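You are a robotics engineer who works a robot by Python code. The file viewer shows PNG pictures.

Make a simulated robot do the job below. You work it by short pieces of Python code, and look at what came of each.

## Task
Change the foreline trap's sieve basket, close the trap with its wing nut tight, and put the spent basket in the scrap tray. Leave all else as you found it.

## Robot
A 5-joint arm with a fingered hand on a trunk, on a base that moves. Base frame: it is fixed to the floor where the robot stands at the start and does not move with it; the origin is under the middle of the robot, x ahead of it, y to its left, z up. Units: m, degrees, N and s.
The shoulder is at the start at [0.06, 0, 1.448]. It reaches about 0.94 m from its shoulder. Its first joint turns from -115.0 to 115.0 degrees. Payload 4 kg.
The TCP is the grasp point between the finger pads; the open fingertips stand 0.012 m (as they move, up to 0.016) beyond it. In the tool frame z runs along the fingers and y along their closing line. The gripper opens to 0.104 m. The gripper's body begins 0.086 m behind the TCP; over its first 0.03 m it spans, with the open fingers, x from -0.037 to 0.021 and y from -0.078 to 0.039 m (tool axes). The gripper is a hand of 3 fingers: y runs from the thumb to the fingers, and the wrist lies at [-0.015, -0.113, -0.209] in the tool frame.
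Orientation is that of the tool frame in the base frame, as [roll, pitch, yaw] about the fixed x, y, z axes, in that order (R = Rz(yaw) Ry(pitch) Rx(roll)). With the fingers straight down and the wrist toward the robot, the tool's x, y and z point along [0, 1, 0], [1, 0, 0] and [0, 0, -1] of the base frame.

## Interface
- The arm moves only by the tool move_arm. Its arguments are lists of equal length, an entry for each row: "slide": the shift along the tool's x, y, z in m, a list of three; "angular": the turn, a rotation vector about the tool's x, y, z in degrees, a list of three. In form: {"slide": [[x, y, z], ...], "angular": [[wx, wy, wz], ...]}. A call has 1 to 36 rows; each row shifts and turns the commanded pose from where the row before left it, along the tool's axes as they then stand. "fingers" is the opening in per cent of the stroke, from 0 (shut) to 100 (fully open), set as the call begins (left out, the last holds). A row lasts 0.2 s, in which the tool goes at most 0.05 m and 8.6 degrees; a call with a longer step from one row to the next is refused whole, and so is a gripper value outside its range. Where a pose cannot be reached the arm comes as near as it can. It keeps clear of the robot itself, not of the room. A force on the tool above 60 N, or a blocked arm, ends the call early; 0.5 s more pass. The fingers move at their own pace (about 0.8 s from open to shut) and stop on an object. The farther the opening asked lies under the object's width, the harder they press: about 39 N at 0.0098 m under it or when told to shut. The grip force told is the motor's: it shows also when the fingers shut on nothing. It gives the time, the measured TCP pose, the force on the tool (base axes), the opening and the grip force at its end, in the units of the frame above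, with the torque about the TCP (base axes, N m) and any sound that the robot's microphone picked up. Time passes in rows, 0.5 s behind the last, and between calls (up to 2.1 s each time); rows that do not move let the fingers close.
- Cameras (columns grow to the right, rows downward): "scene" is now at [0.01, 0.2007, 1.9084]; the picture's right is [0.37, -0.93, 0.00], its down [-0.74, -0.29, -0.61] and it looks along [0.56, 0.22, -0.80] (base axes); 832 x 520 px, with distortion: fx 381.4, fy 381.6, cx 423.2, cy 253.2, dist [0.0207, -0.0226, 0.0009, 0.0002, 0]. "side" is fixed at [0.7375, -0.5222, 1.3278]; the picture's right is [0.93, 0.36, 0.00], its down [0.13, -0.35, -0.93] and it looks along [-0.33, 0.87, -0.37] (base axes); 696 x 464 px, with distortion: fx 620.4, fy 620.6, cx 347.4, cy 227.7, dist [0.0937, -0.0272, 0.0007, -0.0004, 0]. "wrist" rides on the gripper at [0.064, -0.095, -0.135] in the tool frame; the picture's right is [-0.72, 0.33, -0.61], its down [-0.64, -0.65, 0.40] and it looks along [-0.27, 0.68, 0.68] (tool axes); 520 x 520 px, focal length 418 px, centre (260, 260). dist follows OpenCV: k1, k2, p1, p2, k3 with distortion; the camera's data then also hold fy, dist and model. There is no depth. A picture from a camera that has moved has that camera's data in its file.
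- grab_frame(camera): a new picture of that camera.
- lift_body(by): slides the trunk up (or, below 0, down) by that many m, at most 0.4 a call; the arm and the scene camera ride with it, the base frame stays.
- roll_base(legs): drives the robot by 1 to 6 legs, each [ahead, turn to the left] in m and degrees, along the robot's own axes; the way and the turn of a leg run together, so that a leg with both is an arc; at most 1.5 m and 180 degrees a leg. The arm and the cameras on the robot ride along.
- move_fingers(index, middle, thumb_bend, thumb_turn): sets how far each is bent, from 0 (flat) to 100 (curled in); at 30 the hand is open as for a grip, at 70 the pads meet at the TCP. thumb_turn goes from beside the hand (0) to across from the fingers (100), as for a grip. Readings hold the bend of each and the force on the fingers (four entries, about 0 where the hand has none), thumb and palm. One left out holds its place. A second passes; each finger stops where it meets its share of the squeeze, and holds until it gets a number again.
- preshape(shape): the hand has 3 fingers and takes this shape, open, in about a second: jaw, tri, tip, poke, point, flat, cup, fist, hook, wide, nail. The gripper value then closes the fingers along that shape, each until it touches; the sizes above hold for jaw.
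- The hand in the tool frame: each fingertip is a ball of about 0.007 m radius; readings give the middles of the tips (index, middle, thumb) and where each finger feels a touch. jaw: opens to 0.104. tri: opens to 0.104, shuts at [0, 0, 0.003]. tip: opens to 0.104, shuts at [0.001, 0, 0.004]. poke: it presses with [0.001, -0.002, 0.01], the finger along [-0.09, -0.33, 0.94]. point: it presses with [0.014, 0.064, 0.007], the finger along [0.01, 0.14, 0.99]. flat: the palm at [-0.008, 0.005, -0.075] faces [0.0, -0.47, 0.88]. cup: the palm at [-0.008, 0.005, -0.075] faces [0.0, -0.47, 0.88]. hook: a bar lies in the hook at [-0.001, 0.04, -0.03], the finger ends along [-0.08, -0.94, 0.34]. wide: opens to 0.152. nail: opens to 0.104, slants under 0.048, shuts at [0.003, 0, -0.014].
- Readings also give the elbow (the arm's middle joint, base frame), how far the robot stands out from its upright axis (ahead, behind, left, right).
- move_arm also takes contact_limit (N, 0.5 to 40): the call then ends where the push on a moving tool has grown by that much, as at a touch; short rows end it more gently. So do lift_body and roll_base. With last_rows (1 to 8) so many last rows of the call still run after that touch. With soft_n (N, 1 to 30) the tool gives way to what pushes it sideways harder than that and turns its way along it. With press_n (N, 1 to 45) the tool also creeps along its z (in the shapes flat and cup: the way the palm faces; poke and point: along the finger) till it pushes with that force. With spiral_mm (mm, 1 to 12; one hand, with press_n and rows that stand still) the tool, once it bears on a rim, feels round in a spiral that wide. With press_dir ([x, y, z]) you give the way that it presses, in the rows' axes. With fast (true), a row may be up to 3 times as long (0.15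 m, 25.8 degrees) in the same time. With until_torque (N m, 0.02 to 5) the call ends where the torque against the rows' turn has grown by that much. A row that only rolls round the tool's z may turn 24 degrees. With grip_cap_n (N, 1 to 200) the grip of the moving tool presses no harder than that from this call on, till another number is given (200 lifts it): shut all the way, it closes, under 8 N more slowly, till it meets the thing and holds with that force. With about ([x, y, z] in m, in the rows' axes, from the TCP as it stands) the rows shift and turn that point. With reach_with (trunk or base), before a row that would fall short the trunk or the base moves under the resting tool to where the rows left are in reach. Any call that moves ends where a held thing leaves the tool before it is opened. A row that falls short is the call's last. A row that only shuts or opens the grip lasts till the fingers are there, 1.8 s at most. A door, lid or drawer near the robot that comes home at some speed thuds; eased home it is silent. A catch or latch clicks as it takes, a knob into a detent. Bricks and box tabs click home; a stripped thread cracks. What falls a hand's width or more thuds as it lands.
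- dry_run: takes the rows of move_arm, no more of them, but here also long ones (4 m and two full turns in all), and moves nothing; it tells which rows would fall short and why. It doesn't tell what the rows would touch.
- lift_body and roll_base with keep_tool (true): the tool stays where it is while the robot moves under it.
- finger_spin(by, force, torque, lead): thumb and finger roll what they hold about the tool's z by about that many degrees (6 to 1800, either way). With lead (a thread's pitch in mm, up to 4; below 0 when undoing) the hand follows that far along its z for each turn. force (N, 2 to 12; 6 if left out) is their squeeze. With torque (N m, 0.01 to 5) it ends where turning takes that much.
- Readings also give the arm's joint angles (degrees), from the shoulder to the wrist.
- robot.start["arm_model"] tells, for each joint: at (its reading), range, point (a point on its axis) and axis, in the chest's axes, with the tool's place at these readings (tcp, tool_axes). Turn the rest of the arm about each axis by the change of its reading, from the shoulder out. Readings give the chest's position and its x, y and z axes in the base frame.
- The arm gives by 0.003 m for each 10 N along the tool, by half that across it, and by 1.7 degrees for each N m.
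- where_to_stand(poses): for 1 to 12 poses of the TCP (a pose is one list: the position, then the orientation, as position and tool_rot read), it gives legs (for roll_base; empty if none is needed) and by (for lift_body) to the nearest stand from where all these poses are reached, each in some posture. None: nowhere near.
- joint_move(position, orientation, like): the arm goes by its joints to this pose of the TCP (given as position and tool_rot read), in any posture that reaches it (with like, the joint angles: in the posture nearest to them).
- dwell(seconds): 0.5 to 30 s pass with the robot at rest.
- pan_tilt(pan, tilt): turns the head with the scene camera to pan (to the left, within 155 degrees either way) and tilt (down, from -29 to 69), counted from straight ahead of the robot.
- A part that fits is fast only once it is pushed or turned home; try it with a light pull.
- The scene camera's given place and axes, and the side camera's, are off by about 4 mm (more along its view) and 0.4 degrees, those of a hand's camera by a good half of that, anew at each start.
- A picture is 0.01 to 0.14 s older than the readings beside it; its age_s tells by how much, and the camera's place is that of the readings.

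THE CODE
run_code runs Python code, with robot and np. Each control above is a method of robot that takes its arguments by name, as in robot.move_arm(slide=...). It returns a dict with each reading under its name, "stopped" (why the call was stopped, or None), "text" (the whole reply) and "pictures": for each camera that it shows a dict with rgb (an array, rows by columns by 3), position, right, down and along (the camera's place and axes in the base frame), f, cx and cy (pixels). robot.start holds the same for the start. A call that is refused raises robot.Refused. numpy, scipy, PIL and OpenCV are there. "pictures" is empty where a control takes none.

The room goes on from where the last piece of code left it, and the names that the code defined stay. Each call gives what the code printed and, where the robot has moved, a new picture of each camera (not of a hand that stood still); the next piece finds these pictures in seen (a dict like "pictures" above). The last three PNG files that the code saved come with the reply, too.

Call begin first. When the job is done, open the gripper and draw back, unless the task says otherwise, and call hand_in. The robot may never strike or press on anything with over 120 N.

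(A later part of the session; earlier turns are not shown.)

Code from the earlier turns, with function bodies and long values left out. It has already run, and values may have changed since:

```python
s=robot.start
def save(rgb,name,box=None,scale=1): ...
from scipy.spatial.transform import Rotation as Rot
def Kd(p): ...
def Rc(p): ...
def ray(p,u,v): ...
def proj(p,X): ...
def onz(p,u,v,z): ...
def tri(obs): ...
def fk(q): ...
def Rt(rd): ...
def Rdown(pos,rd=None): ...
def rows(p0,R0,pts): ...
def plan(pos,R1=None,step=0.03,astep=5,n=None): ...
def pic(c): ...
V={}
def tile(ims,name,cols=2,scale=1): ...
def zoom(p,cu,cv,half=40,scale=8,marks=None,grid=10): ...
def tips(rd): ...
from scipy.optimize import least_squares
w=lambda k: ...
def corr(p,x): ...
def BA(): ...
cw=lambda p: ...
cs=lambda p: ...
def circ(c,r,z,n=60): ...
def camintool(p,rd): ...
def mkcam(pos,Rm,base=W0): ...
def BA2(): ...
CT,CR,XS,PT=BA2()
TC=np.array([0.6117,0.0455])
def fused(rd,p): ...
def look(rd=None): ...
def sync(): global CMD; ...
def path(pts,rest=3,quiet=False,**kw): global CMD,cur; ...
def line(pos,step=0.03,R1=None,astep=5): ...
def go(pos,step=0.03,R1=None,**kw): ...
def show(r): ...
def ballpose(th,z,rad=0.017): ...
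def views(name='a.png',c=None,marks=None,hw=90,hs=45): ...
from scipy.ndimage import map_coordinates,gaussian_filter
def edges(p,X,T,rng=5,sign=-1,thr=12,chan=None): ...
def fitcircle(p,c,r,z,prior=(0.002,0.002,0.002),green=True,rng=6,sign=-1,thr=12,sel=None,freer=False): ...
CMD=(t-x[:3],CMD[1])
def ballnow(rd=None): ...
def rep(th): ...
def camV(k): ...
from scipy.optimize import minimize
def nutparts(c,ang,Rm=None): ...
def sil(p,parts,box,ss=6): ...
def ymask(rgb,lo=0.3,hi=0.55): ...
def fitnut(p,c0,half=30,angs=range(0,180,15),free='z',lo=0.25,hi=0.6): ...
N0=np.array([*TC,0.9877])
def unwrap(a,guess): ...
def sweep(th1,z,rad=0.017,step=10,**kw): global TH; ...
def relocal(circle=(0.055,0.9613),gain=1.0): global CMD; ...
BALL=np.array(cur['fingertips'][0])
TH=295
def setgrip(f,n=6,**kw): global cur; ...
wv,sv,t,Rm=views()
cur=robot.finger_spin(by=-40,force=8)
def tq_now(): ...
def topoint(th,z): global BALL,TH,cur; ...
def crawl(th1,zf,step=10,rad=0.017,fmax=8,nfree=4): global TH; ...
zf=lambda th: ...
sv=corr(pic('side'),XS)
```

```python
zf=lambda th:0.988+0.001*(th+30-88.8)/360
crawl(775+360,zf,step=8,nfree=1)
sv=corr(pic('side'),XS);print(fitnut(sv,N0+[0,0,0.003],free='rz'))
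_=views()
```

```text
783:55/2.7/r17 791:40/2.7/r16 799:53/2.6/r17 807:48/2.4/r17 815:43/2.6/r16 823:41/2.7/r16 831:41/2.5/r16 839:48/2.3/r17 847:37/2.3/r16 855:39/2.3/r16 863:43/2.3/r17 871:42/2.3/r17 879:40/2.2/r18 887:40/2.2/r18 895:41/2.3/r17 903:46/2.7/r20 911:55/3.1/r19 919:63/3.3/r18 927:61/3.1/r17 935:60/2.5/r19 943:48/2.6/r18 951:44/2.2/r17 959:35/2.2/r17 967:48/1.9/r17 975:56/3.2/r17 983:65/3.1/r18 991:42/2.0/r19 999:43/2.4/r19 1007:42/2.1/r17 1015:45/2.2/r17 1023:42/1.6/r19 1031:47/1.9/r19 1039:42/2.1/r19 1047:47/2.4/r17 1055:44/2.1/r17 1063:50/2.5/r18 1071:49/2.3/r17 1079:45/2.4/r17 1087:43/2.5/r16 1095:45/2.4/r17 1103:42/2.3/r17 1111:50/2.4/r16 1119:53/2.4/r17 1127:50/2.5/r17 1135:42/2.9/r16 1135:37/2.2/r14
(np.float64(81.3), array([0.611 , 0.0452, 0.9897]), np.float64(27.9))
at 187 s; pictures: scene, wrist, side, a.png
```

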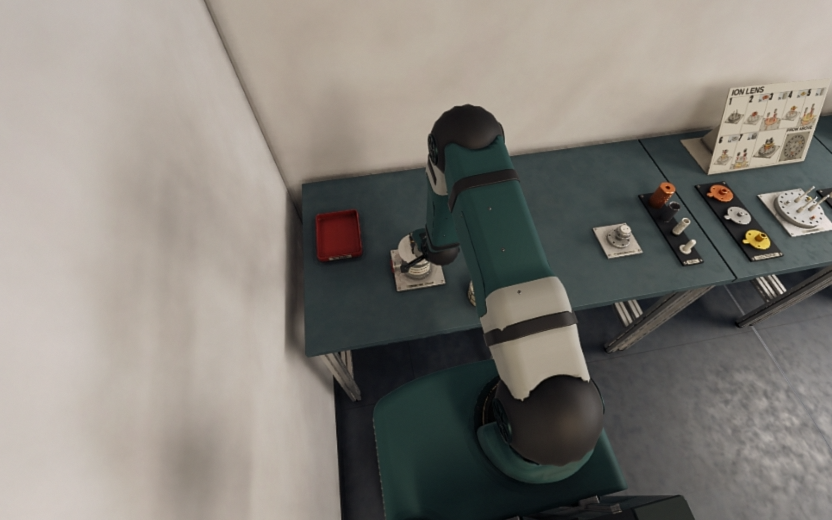

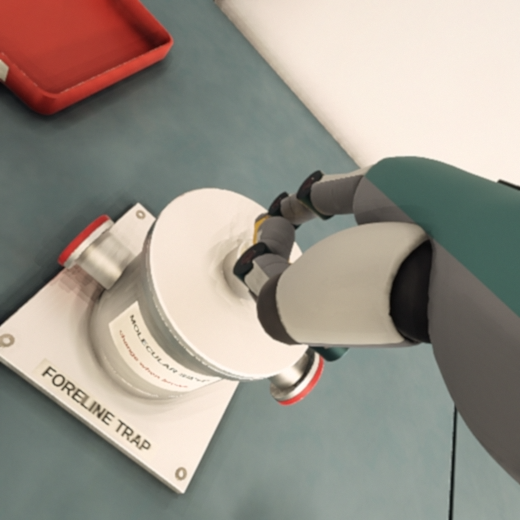

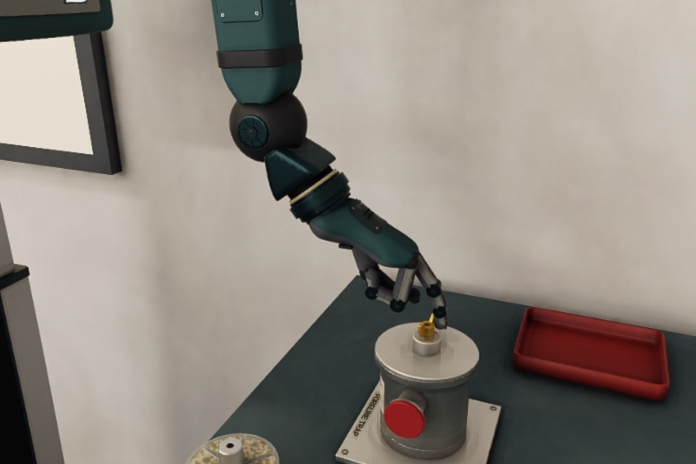

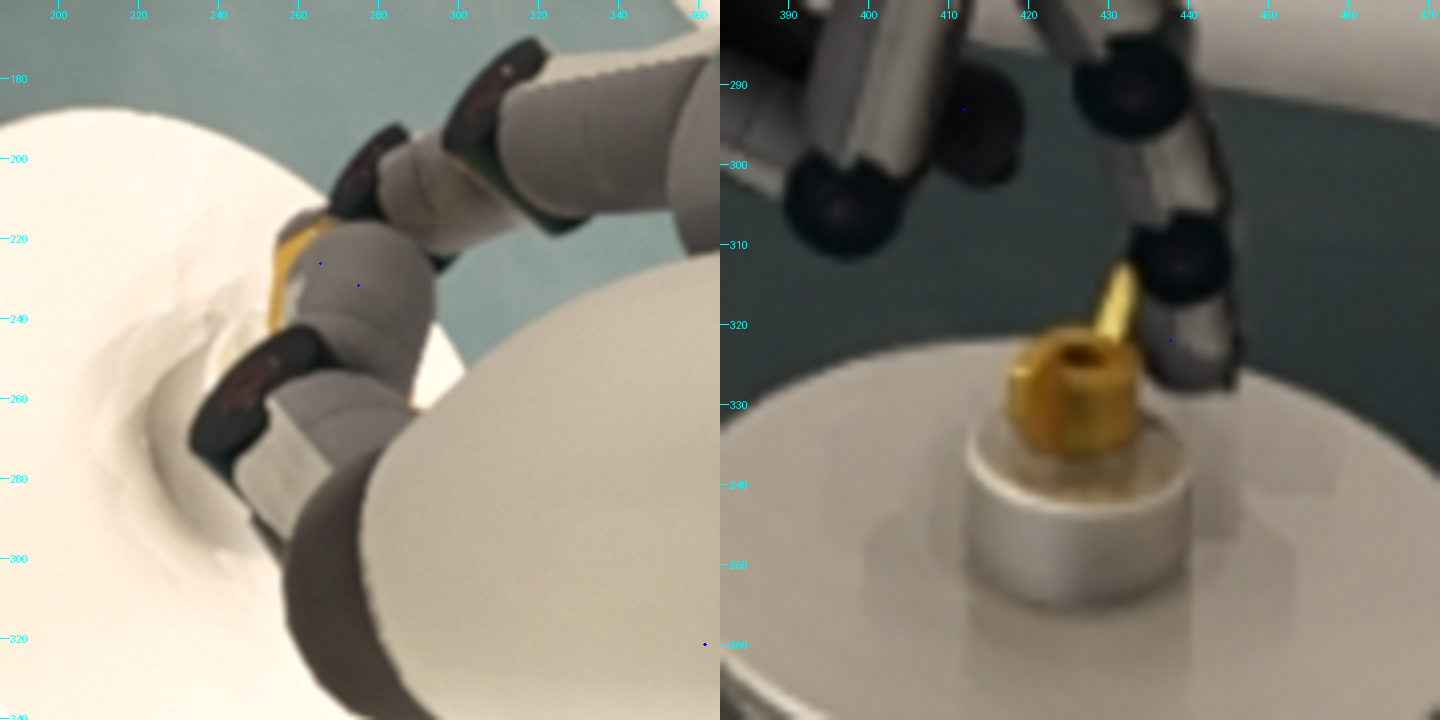

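```python
NZ=0.9904  # hub top
def topinch(zt):
    global cur
    go(CMD[0]+[0,0,0.042],step=0.01,quiet=True)
    if cur['shape']!='tip': cur=robot.preshape(shape='tip')
    cur=robot.move_arm(slide=[[0,0,0]]*8,angular=[[0,0,0]]*8,fingers=29)
    go([*TC,1.025],quiet=True);relocal(gain=0.7)
    sv=corr(pic('side'),XS);print('nut',fitnut(sv,np.array([*TC,NZ-0.0007]),free='rz'))
    go([*TC,zt],step=0.005,contact_limit=3);relocal(gain=0.5)
def pulltest(d=0.004,cap=8):
    setgrip(0,7,grip_cap_n=cap)
    p0=CMD[0].copy()
    for i in range(1,int(round(d/0.001))+1):
        path([p0+[0,0,0.001*i]],quiet=True,rest=3);F=np.array(cur['mean force']);print('  up',i,F,cur['fingertips'][0],cur['fingertips'][2],cur['opening'])
        if F[2]<-2.5: break
    sv=corr(pic('side'),XS);print('nut',fitnut(sv,np.array([*TC,NZ]),free='rz'))
    return p0,F
sweep(TH-15,zf(TH))
topinch(NZ-0.001)
cur=robot.finger_spin(by=-45,force=8);show(cur)
p0,F=pulltest()
_=views()
```

```text
cmd 1120.0 ball 44 r 14.8 z 0.9901 F [ 1.15 -0.33  0.9 ] tq -0.015 tip [0.0139, 0.0611, -0.0001] ff 1.0 None ['touch: [[0.0159, 0.0544, -0.0096], -, -]']
true-CMD [-0.001   0.0005 -0.0015] n 68 rot err [ 0.19 -0.07 -0.33]
nut (np.float64(77.7), array([0.6115, 0.0454, 0.9904]), np.float64(22.5))
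stop: None | t 196.7 pos [0.6116, 0.0438, 0.99] rot [179.9, 0.0, 93.1] F [0.03, 0.09, -0.2] T [0.01, -0.01, -0.01] open 0.0319 grip 0.1 ff [0.0, 0.0, 0.0, 0.0, 0.0, 0.1]
true-CMD [ 0.001  -0.0006 -0.0002] n 61 rot err [-0.01 -0.01 -0.08]
stop: None | t 208.5 pos [0.6111, 0.0438, 0.9899] rot [179.9, 0.0, 93.1] F [0.09, 0.04, 0.15] T [0.01, 0.01, 0.02] open 0.0201 grip 0.1 ff [0.1, 0.1, 0.1, 0.1, 0.0, 0.0]
    ['fingers rolled: -44.0', 'strokes: 4']
stop: None | t 210.3 pos [0.6111, 0.0438, 0.99] rot [179.9, 0.0, 93.1] F [-0.29, -0.14, 0.07] T [-0.01, -0.04, -0.02] open 0.0107 grip 7.9 ff [7.2, 0.0, 0.1, 0.0, 7.4, 0.0]
    ['touch: [[0.0014, 0.0073, 0.0052], -, [0.0008, -0.0079, 0.003]]']
   tips [[0.001, 0.0114, 0.0044], [-0.0084, -0.0038, -0.0564], [-0.0004, -0.0142, 0.003]] [66.0, 99.0, 66.0, 100.0]
  up 1 [-0.51 -0.77 -0.15] [0.001, 0.0114, 0.0044] [0.0, -0.0125, 0.0032] 0.0104
  up 2 [-0.59 -0.65 -2.49] [0.001, 0.0114, 0.0044] [0.0, -0.0125, 0.0032] 0.0104
  up 3 [-0.85 -0.66 -3.03] [0.001, 0.0114, 0.0044] [-0.0009, -0.0139, 0.0025] 0.0103
nut (np.float64(90.1), array([0.6109, 0.0452, 0.9902]), np.float64(29.6))
at 213 s; pictures: scene, wrist, side, a.png
```

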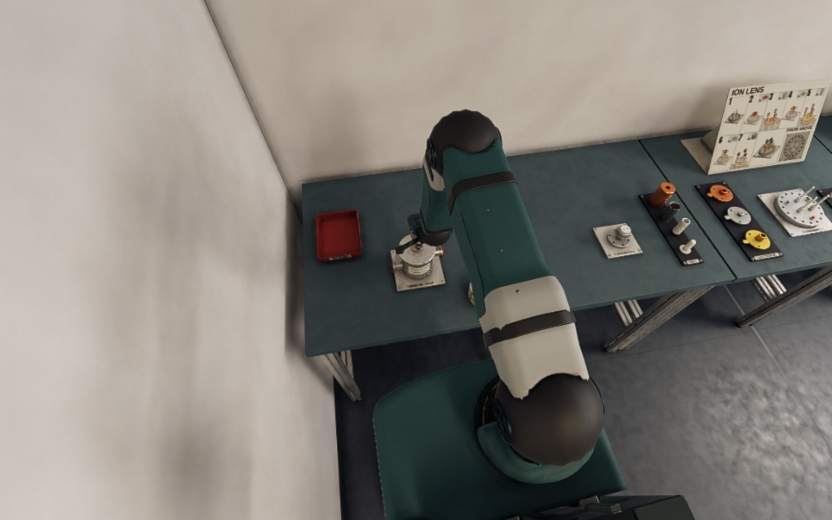

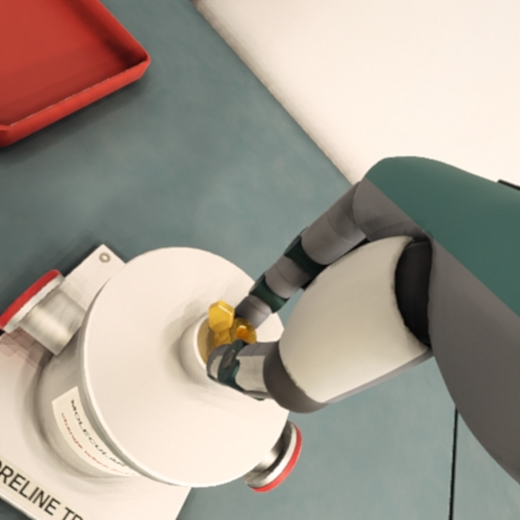

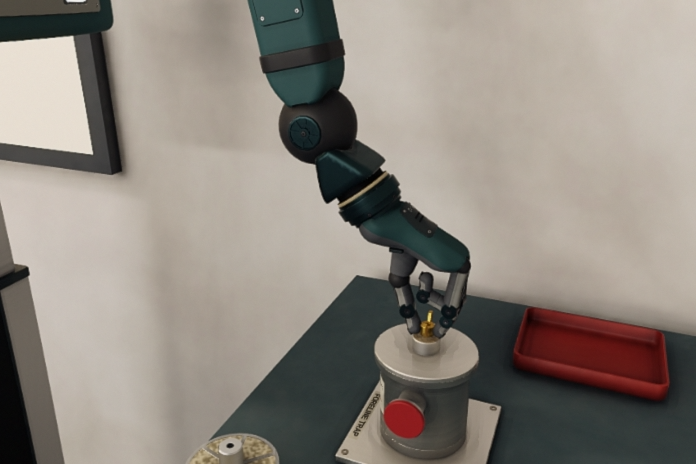

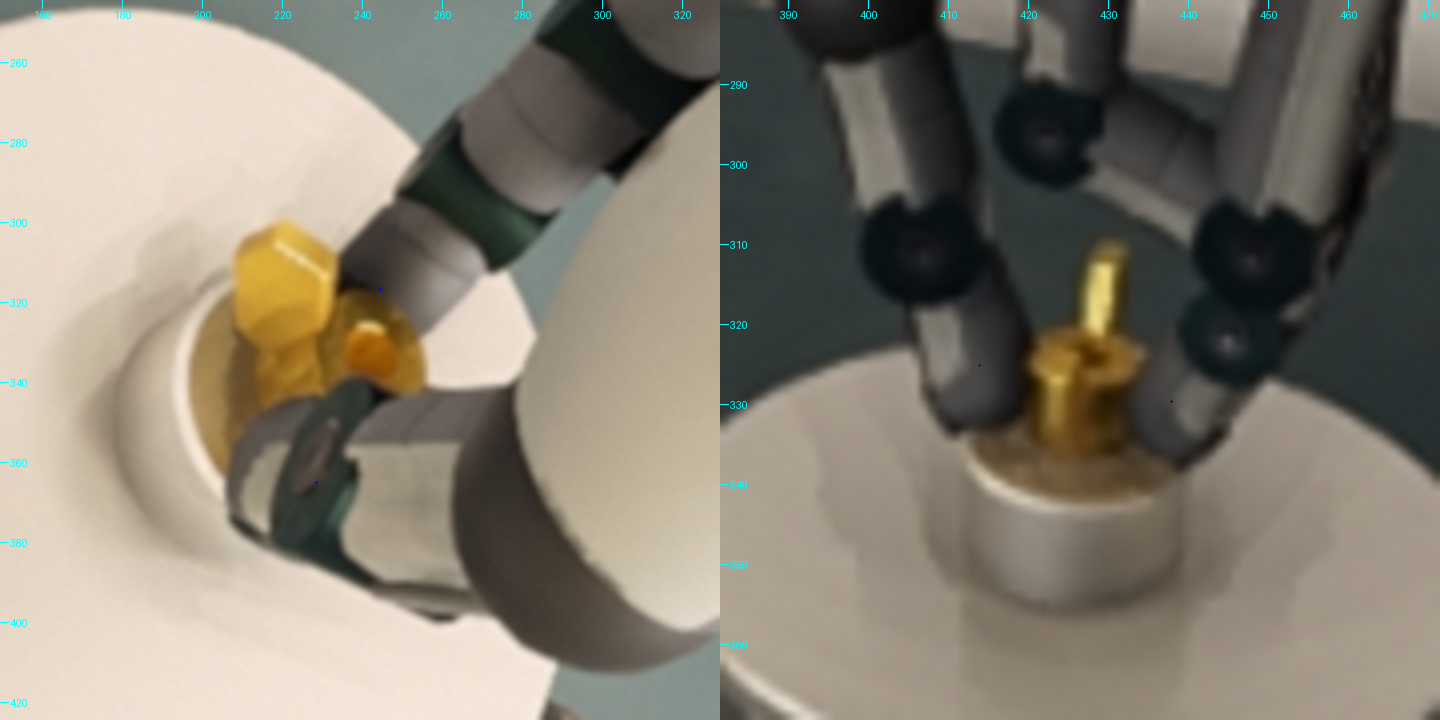

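```python
go(p0,quiet=True);setgrip(30)
go(CMD[0]+[0,0,0.042],step=0.01,quiet=True)
cur=robot.preshape(shape='point');cur=robot.dwell(seconds=2)
ims=[];HV=[]
for pos,pitch in [([0.655,0.02,1.05],0),([0.665,0.005,1.05],8)]:
    R1=Rdown(pos)@Rot.from_euler('x',pitch,degrees=True).as_matrix()
    go(pos,R1=R1)
    wv,sv,t,Rm=look();d=np.array([*TC,NZ])-wv['position'];print('angle from vertical',np.degrees(np.arctan2(np.hypot(*d[:2]),-d[2])),np.linalg.norm(d))
    acc=np.mean([np.asarray(pic('wrist')['rgb'],float) for _ in range(4)],0);HV.append((wv,acc))
    ims.append(zoom(255*(acc/255)**0.7,*proj(wv,[*TC,NZ])[0],half=22,scale=16,grid=5))
tile(ims,'a.png')
```

```text
stop: None | t 216.1 pos [0.6115, 0.044, 0.9909] rot [179.9, 0.0, 93.1] F [0.04, -0.12, -0.04] T [-0.01, 0.02, 0.05] open 0.0297 grip 0.0 ff [0.0, 0.0, 0.0, 0.1, 0.0, 0.0]
   tips [[-0.0004, 0.023, 0.004], [-0.0087, -0.0041, -0.0477], [0.0, -0.0236, 0.0034]] [57.0, 93.0, 59.0, 100.0]
stop: None | t 222.5 pos [0.6531, 0.0191, 1.0489] rot [180.0, 0.2, 90.5] F [-0.06, -0.06, -0.4] T [-0.01, 0.01, -0.01] open 0.0 grip 0.1 ff [0.0, 0.1, 0.0, 0.1, 0.1, 0.1]
angle from vertical 18.627539413992004 0.20729891710295745
stop: None | t 223.6 pos [0.6636, 0.0023, 1.051] rot [-172.2, 0.0, 88.9] F [0.15, 0.02, 0.11] T [0.01, 0.01, -0.02] open 0.0 grip 0.0 ff [0.0, 0.0, 0.0, 0.0, 0.0, 0.0]
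angle from vertical 8.840934723572465 0.21262932470649515
at 224 s; pictures: scene, wrist, side, a.png
```

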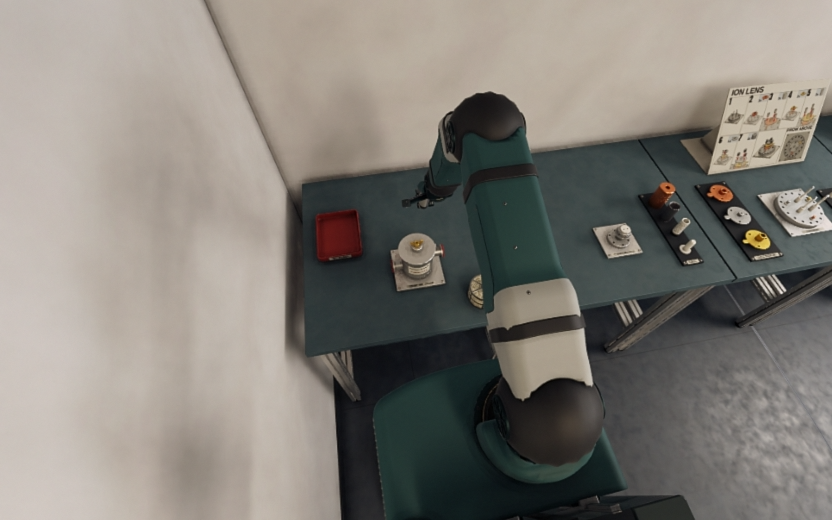

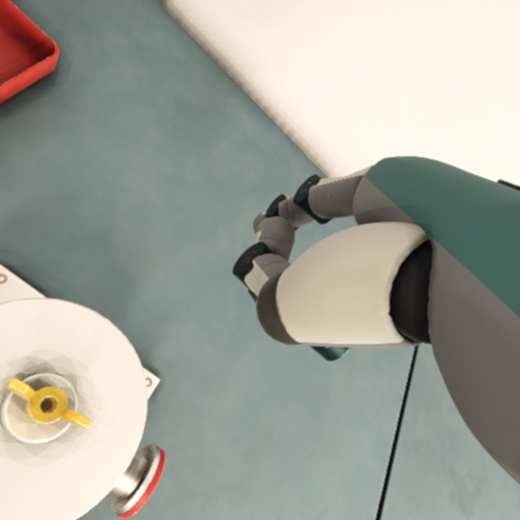

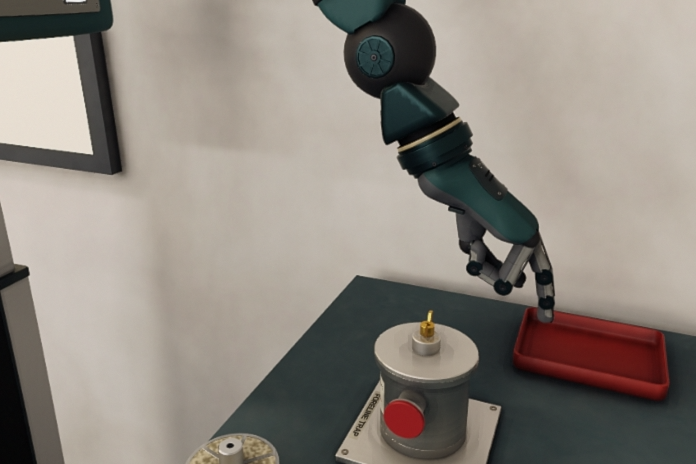

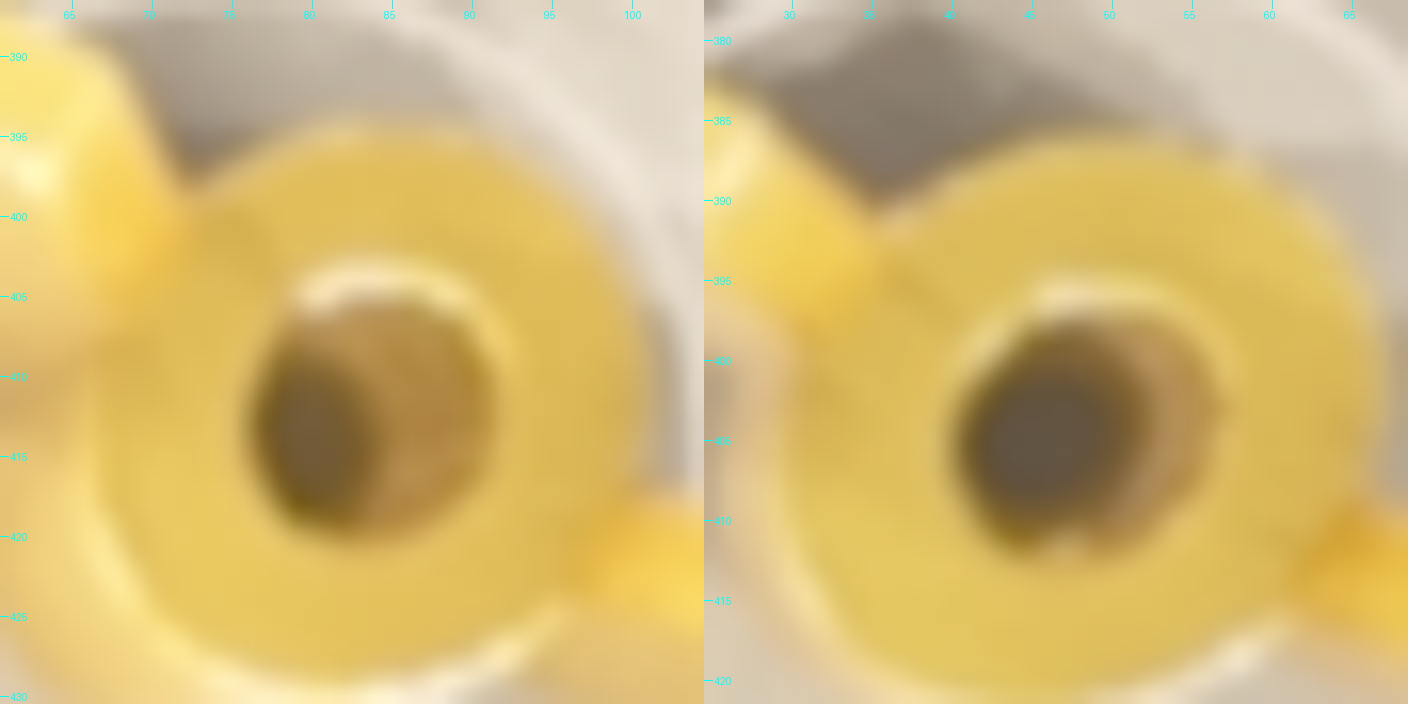

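```python
go([0.58,0.03,1.03])
def topoint2(th,z):
    global BALL,TH
    BALL=np.array(cur['fingertips'][0]);TH=th
    go(ballpose(TH,z+0.028),quiet=True);relocal(gain=0.7)
    go(ballpose(TH,z),step=0.005,contact_limit=3,quiet=True);rep(TH)
zf=lambda th:0.9885+0.001*(th+30-88.8)/360
topoint2(1170-50,zf(1120))
crawl(1135+360,zf,step=5,nfree=1)
sv=corr(pic('side'),XS);print(fitnut(sv,N0+[0,0,0.004],free='rz'))
_=views()
```

```text
stop: None | t 225.1 pos [0.58, 0.0294, 1.029] rot [180.0, 0.1, 91.9] F [-0.1, 0.23, 0.24] T [-0.01, 0.01, 0.02] open 0.0 grip 0.1 ff [0.1, 0.1, 0.0, 0.1, 0.1, 0.0]
true-CMD [ 0.0008 -0.0007 -0.0007] n 60 rot err [-0.15  0.07  0.06]
cmd 1120 ball 41 r 15.4 z 0.9929 F [-0.18  0.19 -0.08] tq 0.004 tip [0.0142, 0.0619, -0.0002] ff 0.1 None []
1125:6/0.0/r16 1130:-1/0.0/r15 1135:6/0.0/r16 1140:4/0.2/r18 1145:19/0.9/r18 1150:25/2.1/r17 1155:37/2.8/r16 1160:36/2.6/r16 1165:43/2.5/r16 1170:34/2.2/r14 1175:43/2.5/r16 1180:41/2.5/r15 1185:47/2.3/r16 1190:40/2.4/r16 1195:44/2.1/r18 1200:43/2.1/r19 1205:40/2.4/r17 1210:45/2.4/r17 1215:42/2.3/r17 1220:37/1.8/r17 1225:38/2.3/r18 1230:38/2.1/r18 1235:52/1.9/r19 1240:41/2.2/r18 1245:46/2.2/r19 1250:41/2.1/r19 1255:31/2.2/r19 1260:41/2.3/r19 1265:44/2.5/r19 1270:57/2.9/r18 1275:61/3.3/r18 1280:62/3.2/r17 1285:53/3.1/r17 1290:57/3.0/r18 1295:60/2.7/r18 1300:52/2.4/r18 1305:42/2.6/r16 1310:47/1.9/r17 1315:53/2.2/r18 1320:43/2.2/r18 1325:28/1.1/r19 1330:35/2.1/r18 1335:47/2.5/r18 1340:58/3.4/r17 1345:56/3.0/r17 1350:58/2.9/r18 1355:59/2.1/r19 1360:47/2.2/r18 1365:43/2.1/r18 1370:35/1.6/r18 1375:40/1.8/r18 1380:35/1.6/r16 1385:34/1.7/r17 1390:27/2.1/r18 1395:25/2.6/r17 1400:35/2.5/r18 1405:41/2.5/r18 1410:28/1.9/r17 1415:31/2.4/r18 1420:31/2.6/r17 1425:42/2.7/r17 1430:40/2.6/r17 1435:47/2.6/r15 1440:39/2.6/r15 1445:50/2.7/r17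 1450:44/2.7/r15 1455:47/1.7/r17 1460:46/2.2/r17 1465:32/2.7/r17 1470:45/2.8/r17 1475:44/2.6/r16 1480:42/2.7/r16 1485:44/2.5/r16 1490:48/2.6/r16 1495:46/2.5/r18
(np.float64(81.6), array([0.6111, 0.0453, 0.9912]), np.float64(20.0))
at 293 s; pictures: scene, wrist, side, a.png
```

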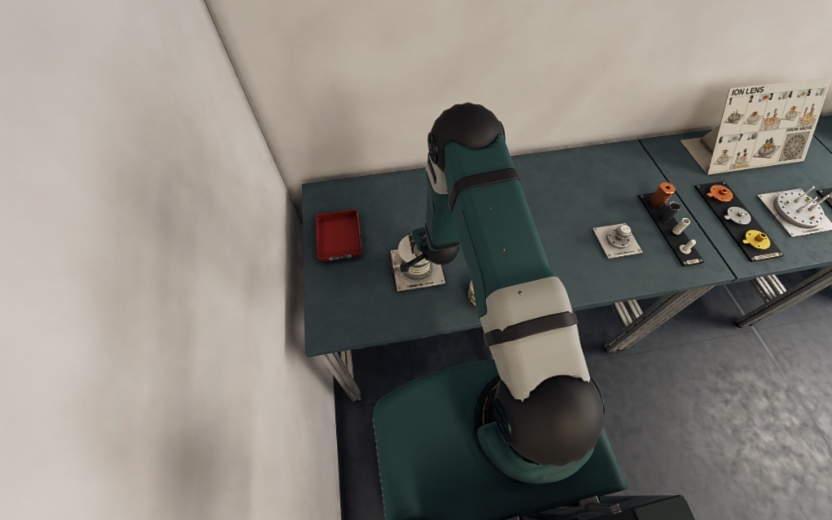

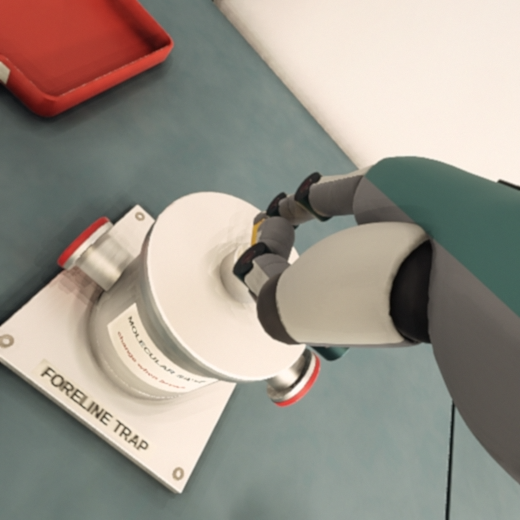

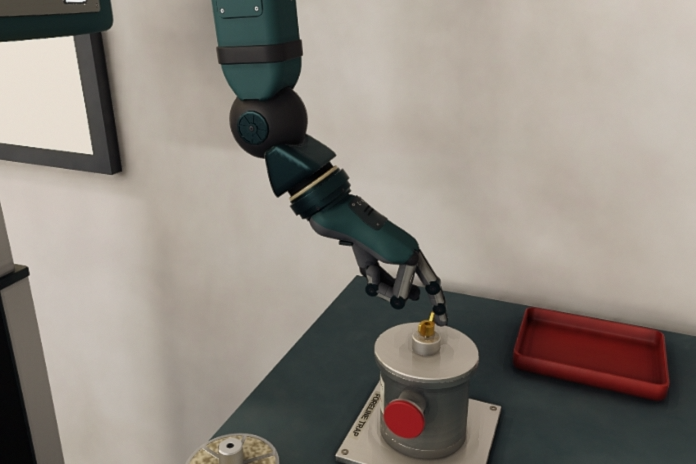

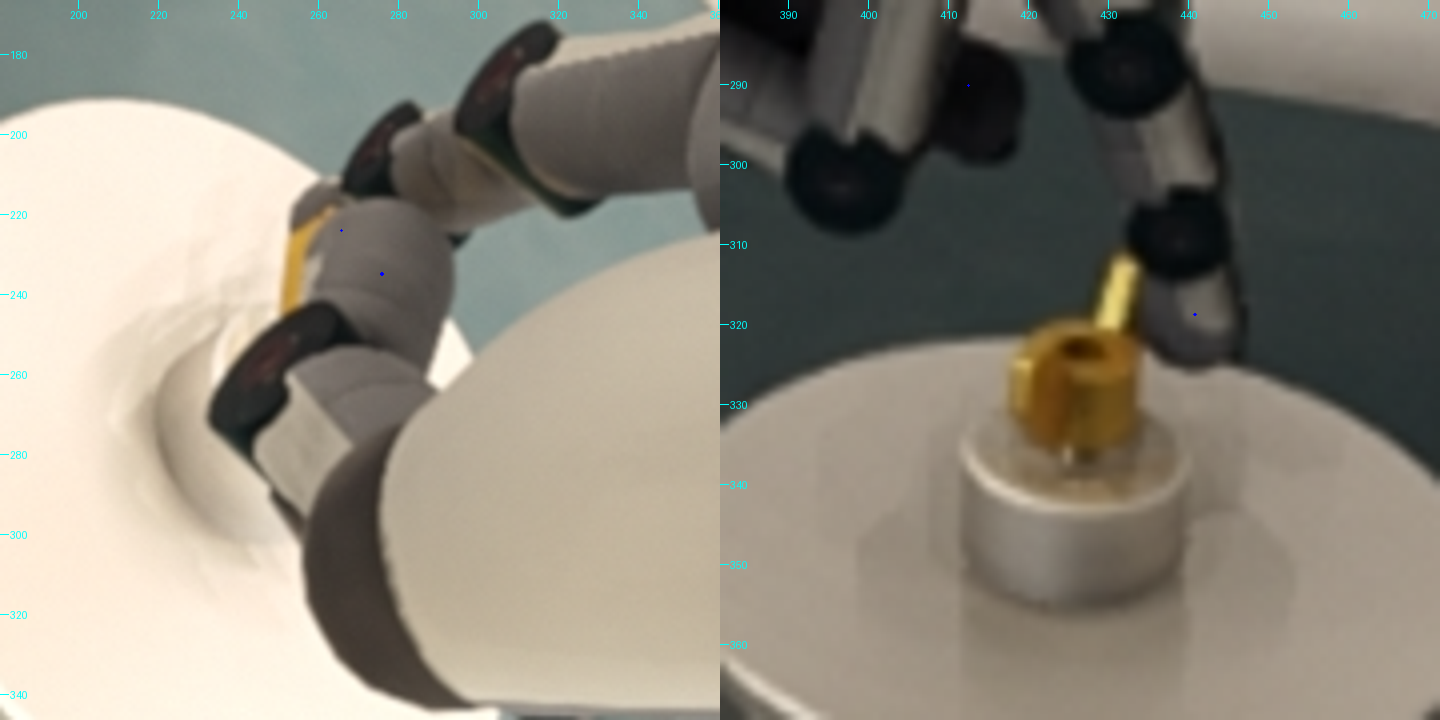

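```python
def crawl(th1,zf,step=10,rad=0.017,fmax=8,nfree=4,had=False,verbose=False):
    global TH
    sg=np.sign(th1-TH);log=[];free=0;why=None
    while sg*(th1-TH)>0.1:
        TH=TH+sg*min(step,abs(th1-TH))
        path([ballpose(TH,zf(TH),rad)],rest=2,quiet=True)
        tq,F=tq_now();ff=cur['finger forces'][0];a,rr,z=ballnow()
        log.append(f"{TH:.0f}:{-tq*1000:.0f}/{ff}")
        snd=[l for l in cur['text'].split('\n') if l.split(':')[0] not in s and not l.startswith(('mean force','joints allow','touch'))]
        if snd or cur['stopped']: why=str((snd,cur['stopped']));break
        if np.linalg.norm(F)>fmax: why='HIGH '+str(F);break
        if ff>0.8: had=True;free=0
        elif had: free+=1
        if free>=nfree: why='FREE';break
    print(' '.join(log if verbose else log[-12:]),why);return why
why=crawl(1495+180,zf,step=4,nfree=1,had=True)
sv=corr(pic('side'),XS);print(fitnut(sv,N0+[0,0,0.004],free='rz'))
_=views()
```

```text
1499:38/2.1 1503:43/2.5 1507:40/2.0 1511:14/0.1 FREE
(np.float64(115.9), array([0.6112, 0.0453, 0.9915]), np.float64(9.4))
at 296 s; pictures: scene, wrist, side, a.png
```

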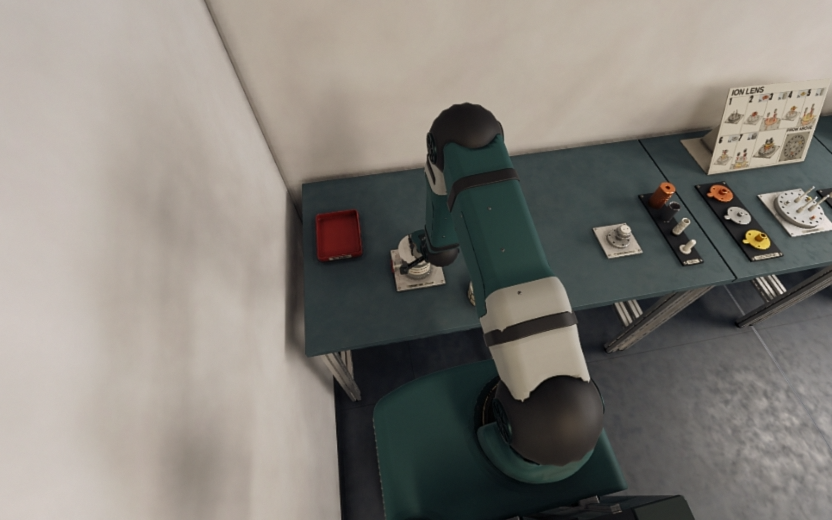

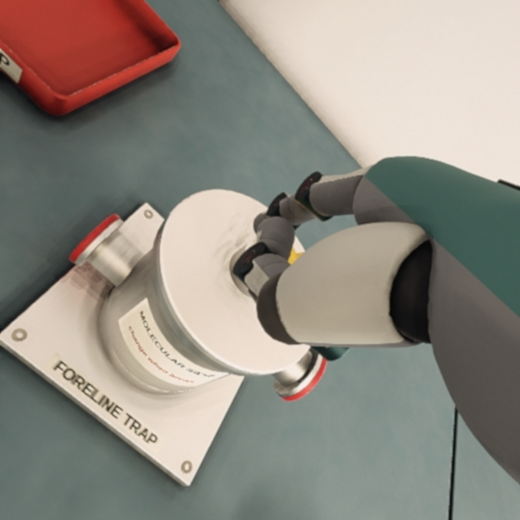

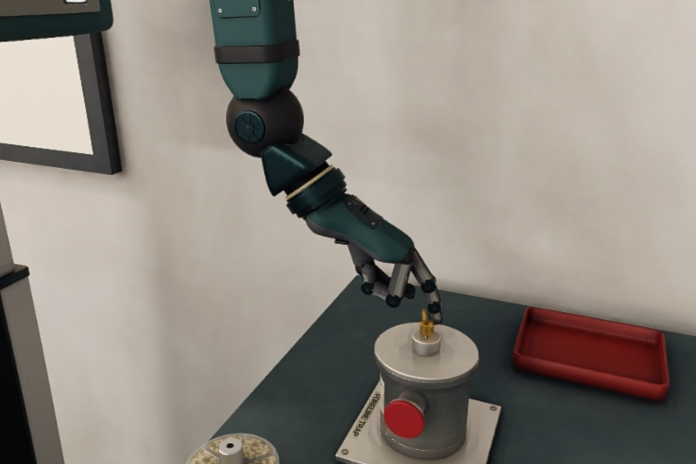

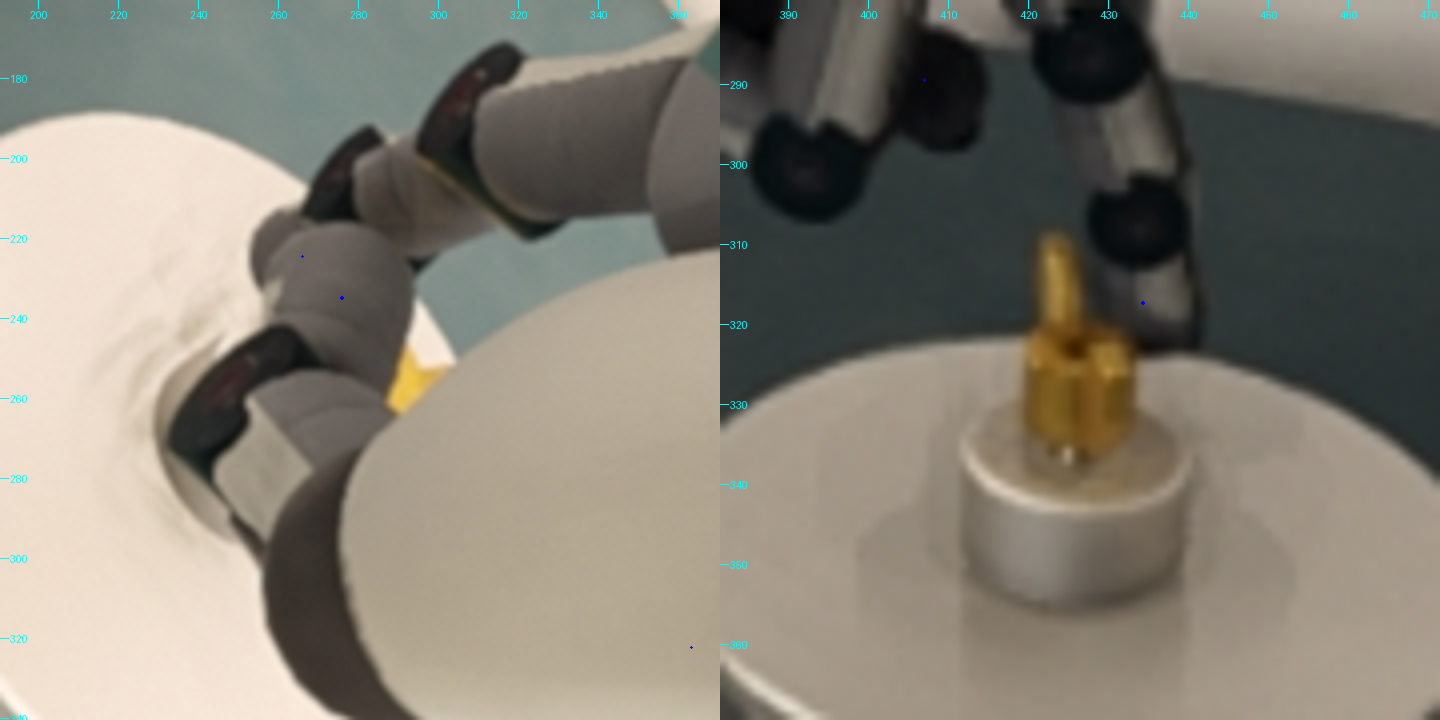

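```python
SCR=np.array([[0.5455,0.1142,0.8566],[0.5430,-0.0198,0.8566],[0.6797,0.1117,0.8566],[0.6772,-0.0223,0.8566]])
def findscrew(p,X,rng=6):
    c=proj(p,X)[0];H,W=p['rgb'].shape[:2]
    if not(14<c[0]<W-14 and 14<c[1]<H-14): return None
    g=gaussian_filter(np.asarray(p['rgb'],float)[...,2],0.5)
    a=np.arange(-5,5.01,0.5)/1000;xx,yy=np.meshgrid(a,a);rr=np.hypot(xx,yy);m=rr<0.0051
    q=proj(p,X+np.c_[xx[m],yy[m],0*xx[m]]);tpl=-np.exp(-((rr[m]-0.0026)/0.0011)**2);tpl=(tpl-tpl.mean())/tpl.std()
    def sc(d):
        v=map_coordinates(g,[q[:,1]+d[1],q[:,0]+d[0]],order=1,mode='nearest');return -np.mean(tpl*(v-v.mean()))/(v.std()+2)
    b=min(((sc((i,j)),(i,j)) for i in range(-rng,rng+1) for j in range(-rng,rng+1)))
    o=minimize(sc,np.array(b[1],float),method='Nelder-Mead',options=dict(initial_simplex=np.array(b[1])+np.array([[0,0],[.5,0],[0,.5]]),xatol=0.03,fatol=1e-4))
    return (c+o.x,-o.fun) if -o.fun>0.62 else None
def screwfix(wv,sig=0.0007):
    obs=[(X,findscrew(wv,X)) for X in SCR];obs=[(X,o) for X,o in obs if o is not None]
    if not obs: return np.zeros(3),0,[]
    f=lambda x:np.r_[np.concatenate([(proj(wv,X-x)[0]-o[0])/0.5 for X,o in obs]),x/sig]
    o=least_squares(f,np.zeros(3),x_scale=0.001)
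    return o.x,len(obs),np.round(o.fun[:-3]*0.5,1)
def look2():
    wv,sv,t,Rm=look();x,n,res=screwfix(wv);wv['position']=wv['position']+x
    return wv,sv,t+x,Rm,n,res
def relocal(gain=0.7):
    global CMD
    wv,sv,t,Rm,n,res=look2();print('true-CMD',t-CMD[0],'screws',n,res,'rot err',np.degrees(Rot.from_matrix(Rm@CMD[1].T).as_rotvec()).round(2))
    CMD=(CMD[0]+gain*(t-CMD[0]),CMD[1]@Rot.from_rotvec(0.5*gain*Rot.from_matrix(CMD[1].T@Rm).as_rotvec()).as_matrix())
    return t
for k in '0bcdef':
    t_,R_=fused(V[k][2],V[k][0]);c_=mkcam(t_+R_@CT,R_@CR,V[k][0]);print(k,screwfix(c_))
PITCH=0
_Rdown0=Rdown
def Rdown(pos,rd=None): return _Rdown0(pos,rd)@Rot.from_euler('x',PITCH,degrees=True).as_matrix()
path([ballpose(TH-8,zf(TH),0.019),ballpose(TH-16,zf(TH),0.022)])
go(CMD[0]+[0,0,0.042],step=0.007,quiet=True)
cur=robot.preshape(shape='tip');setgrip(27,8)
PITCH=-3
go([*TC,1.025]);relocal()
wv,sv,t,Rm=views();print(fitnut(sv,N0+[0,0,0.004],free='rz'))
```

```text
0 (array([ 0.    , -0.0001,  0.0002]), 3, array([-0.2,  0.2,  0. ,  0. ,  0.3, -0.3]))
b (array([-0.0002,  0.0006, -0.0002]), 1, array([-0.3, -0. ]))
c (array([-0.0004, -0.0002, -0.0001]), 1, array([-0. ,  0.2]))
d (array([-0.0003, -0.0002, -0.0002]), 1, array([-0. ,  0.2]))
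e (array([-0.    ,  0.    ,  0.0001]), 2, array([-0.2, -0.1,  0.3,  0.1]))
f (array([ 0.0001, -0.0004,  0.    ]), 2, array([-0.2,  0. ,  0.4,  0.1]))
stop: None | t 297.4 pos [0.561, 0.0454, 0.992] rot [-179.9, -0.2, 93.1] F [0.1, -0.04, 0.35] T [-0.02, 0.02, 0.01] open 0.0961 grip 0.1 ff [0.0, 0.1, 0.1, 0.0, 0.0, 0.1]
stop: None | t 303.2 pos [0.5615, 0.0458, 1.0337] rot [-179.9, -0.2, 93.2] F [0.0, -0.1, -0.08] T [-0.02, 0.0, 0.01] open 0.0279 grip 0.0 ff [0.0, 0.0, 0.1, 0.0, 0.1, 0.1]
   tips [[0.0002, 0.0216, 0.0039], [-0.0093, -0.0032, -0.0466], [0.0001, -0.0218, 0.0036]] [58.0, 93.0, 59.0, 100.0]
stop: None | t 304.3 pos [0.6099, 0.045, 1.0244] rot [177.0, 0.0, 93.1] F [0.21, -0.03, 0.1] T [0.02, 0.04, -0.02] open 0.0279 grip 0.0 ff [0.0, 0.0, 0.0, 0.1, 0.1, 0.0]
true-CMD [-0.0015 -0.0002 -0.0004] screws 1 [-0.1 -0.1] rot err [0.   0.01 0.2 ]
(np.float64(115.6), array([0.6111, 0.0453, 0.9917]), np.float64(8.6))
at 304 s; pictures: scene, wrist, side, a.png
```

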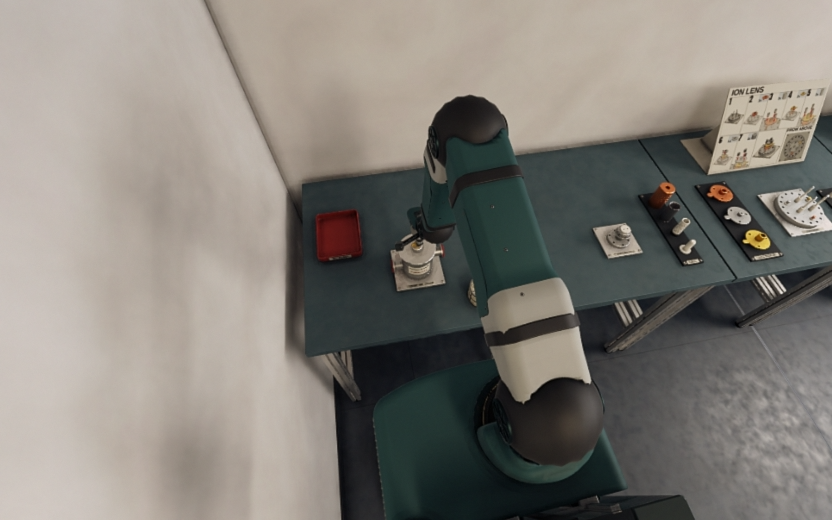

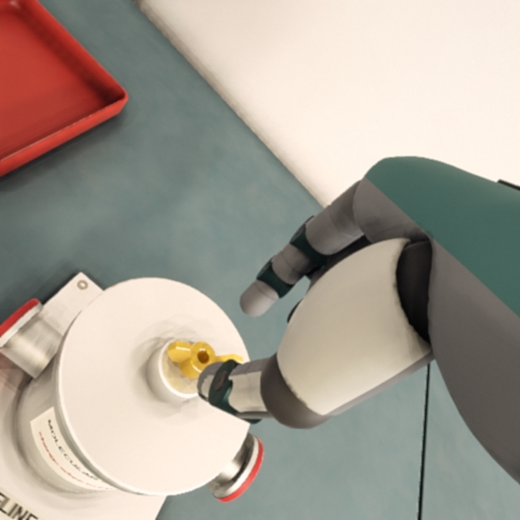

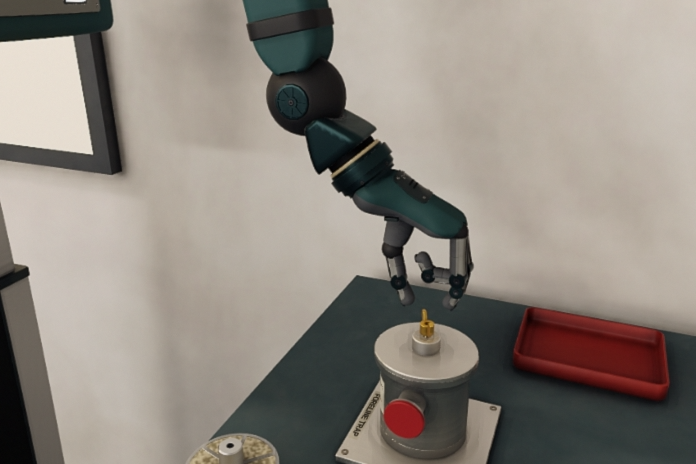

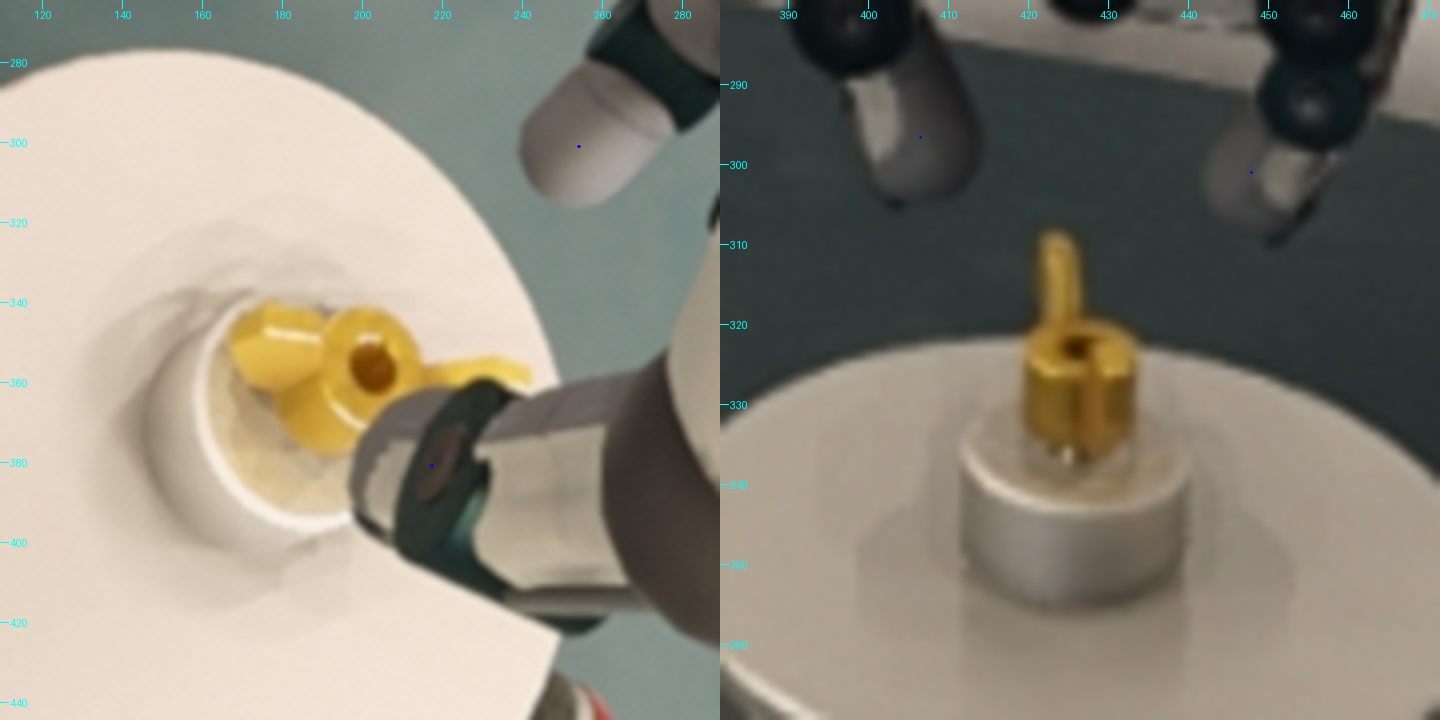

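```python
NZ=0.9922
go([TC[0]+0.0003,TC[1],0.9932],step=0.005,contact_limit=2);relocal(0.6)
go([TC[0]+0.0003,TC[1],0.9932]);t=relocal(0)
GP=t.copy();G_before=look2()
_=views('b.png')
p0,F=pulltest(d=0.005,cap=6)
_=views()
```

```text
stop: None | t 306.5 pos [0.6116, 0.0455, 0.9925] rot [177.0, 0.0, 93.1] F [0.04, -0.07, 0.12] T [0.01, -0.01, 0.04] open 0.0279 grip 0.0 ff [0.0, 0.0, 0.1, 0.0, 0.0, 0.0]
true-CMD [-0.0006 -0.0004 -0.    ] screws 1 [-0.1  0.1] rot err [ 0.03 -0.01  0.16]
stop: None | t 307.4 pos [0.6116, 0.0455, 0.9926] rot [177.0, 0.0, 93.1] F [0.45, 0.08, 0.1] T [-0.04, -0.04, 0.0] open 0.0279 grip 0.1 ff [0.0, 0.0, 0.0, 0.0, 0.0, 0.0]
true-CMD [-0.0006 -0.0003  0.0001] screws 1 [-0.1  0. ] rot err [ 0.03 -0.02  0.16]
stop: None | t 309.8 pos [0.6116, 0.0455, 0.9925] rot [177.0, 0.0, 93.1] F [-0.08, 0.12, -0.02] T [0.0, 0.02, 0.0] open 0.0089 grip 6.1 ff [6.3, 0.0, 0.0, 0.0, 6.3, 0.0]
    ['touch: [[-0.0006, 0.0061, 0.0042], -, [0.0, -0.0082, 0.0032]]']
   tips [[0.0004, 0.0112, 0.0034], [-0.0094, -0.0029, -0.0578], [-0.0002, -0.0131, 0.0034]] [66.0, 100.0, 66.0, 100.0]
  up 1 [-0.12  0.    0.06] [0.0004, 0.0112, 0.0034] [-0.0002, -0.0131, 0.0034] 0.0075
  up 2 [-0.4   0.04 -0.45] [0.0004, 0.0112, 0.0034] [-0.0002, -0.0131, 0.0034] 0.0075
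  up 3 [ 0.06  0.03 -0.26] [0.0004, 0.0112, 0.0034] [-0.0002, -0.0131, 0.0034] 0.0075
  up 4 [-0.21 -0.16  0.  ] [0.0004, 0.0112, 0.0034] [-0.0002, -0.0131, 0.0034] 0.0075
  up 5 [ 0.15 -0.23 -0.35] [0.0004, 0.0112, 0.0034] [-0.0002, -0.0131, 0.0034] 0.0075
nut (np.float64(116.7), array([0.6125, 0.0458, 0.9966]), np.float64(7.2))
at 314 s; pictures: scene, wrist, side, b.png, a.png
```

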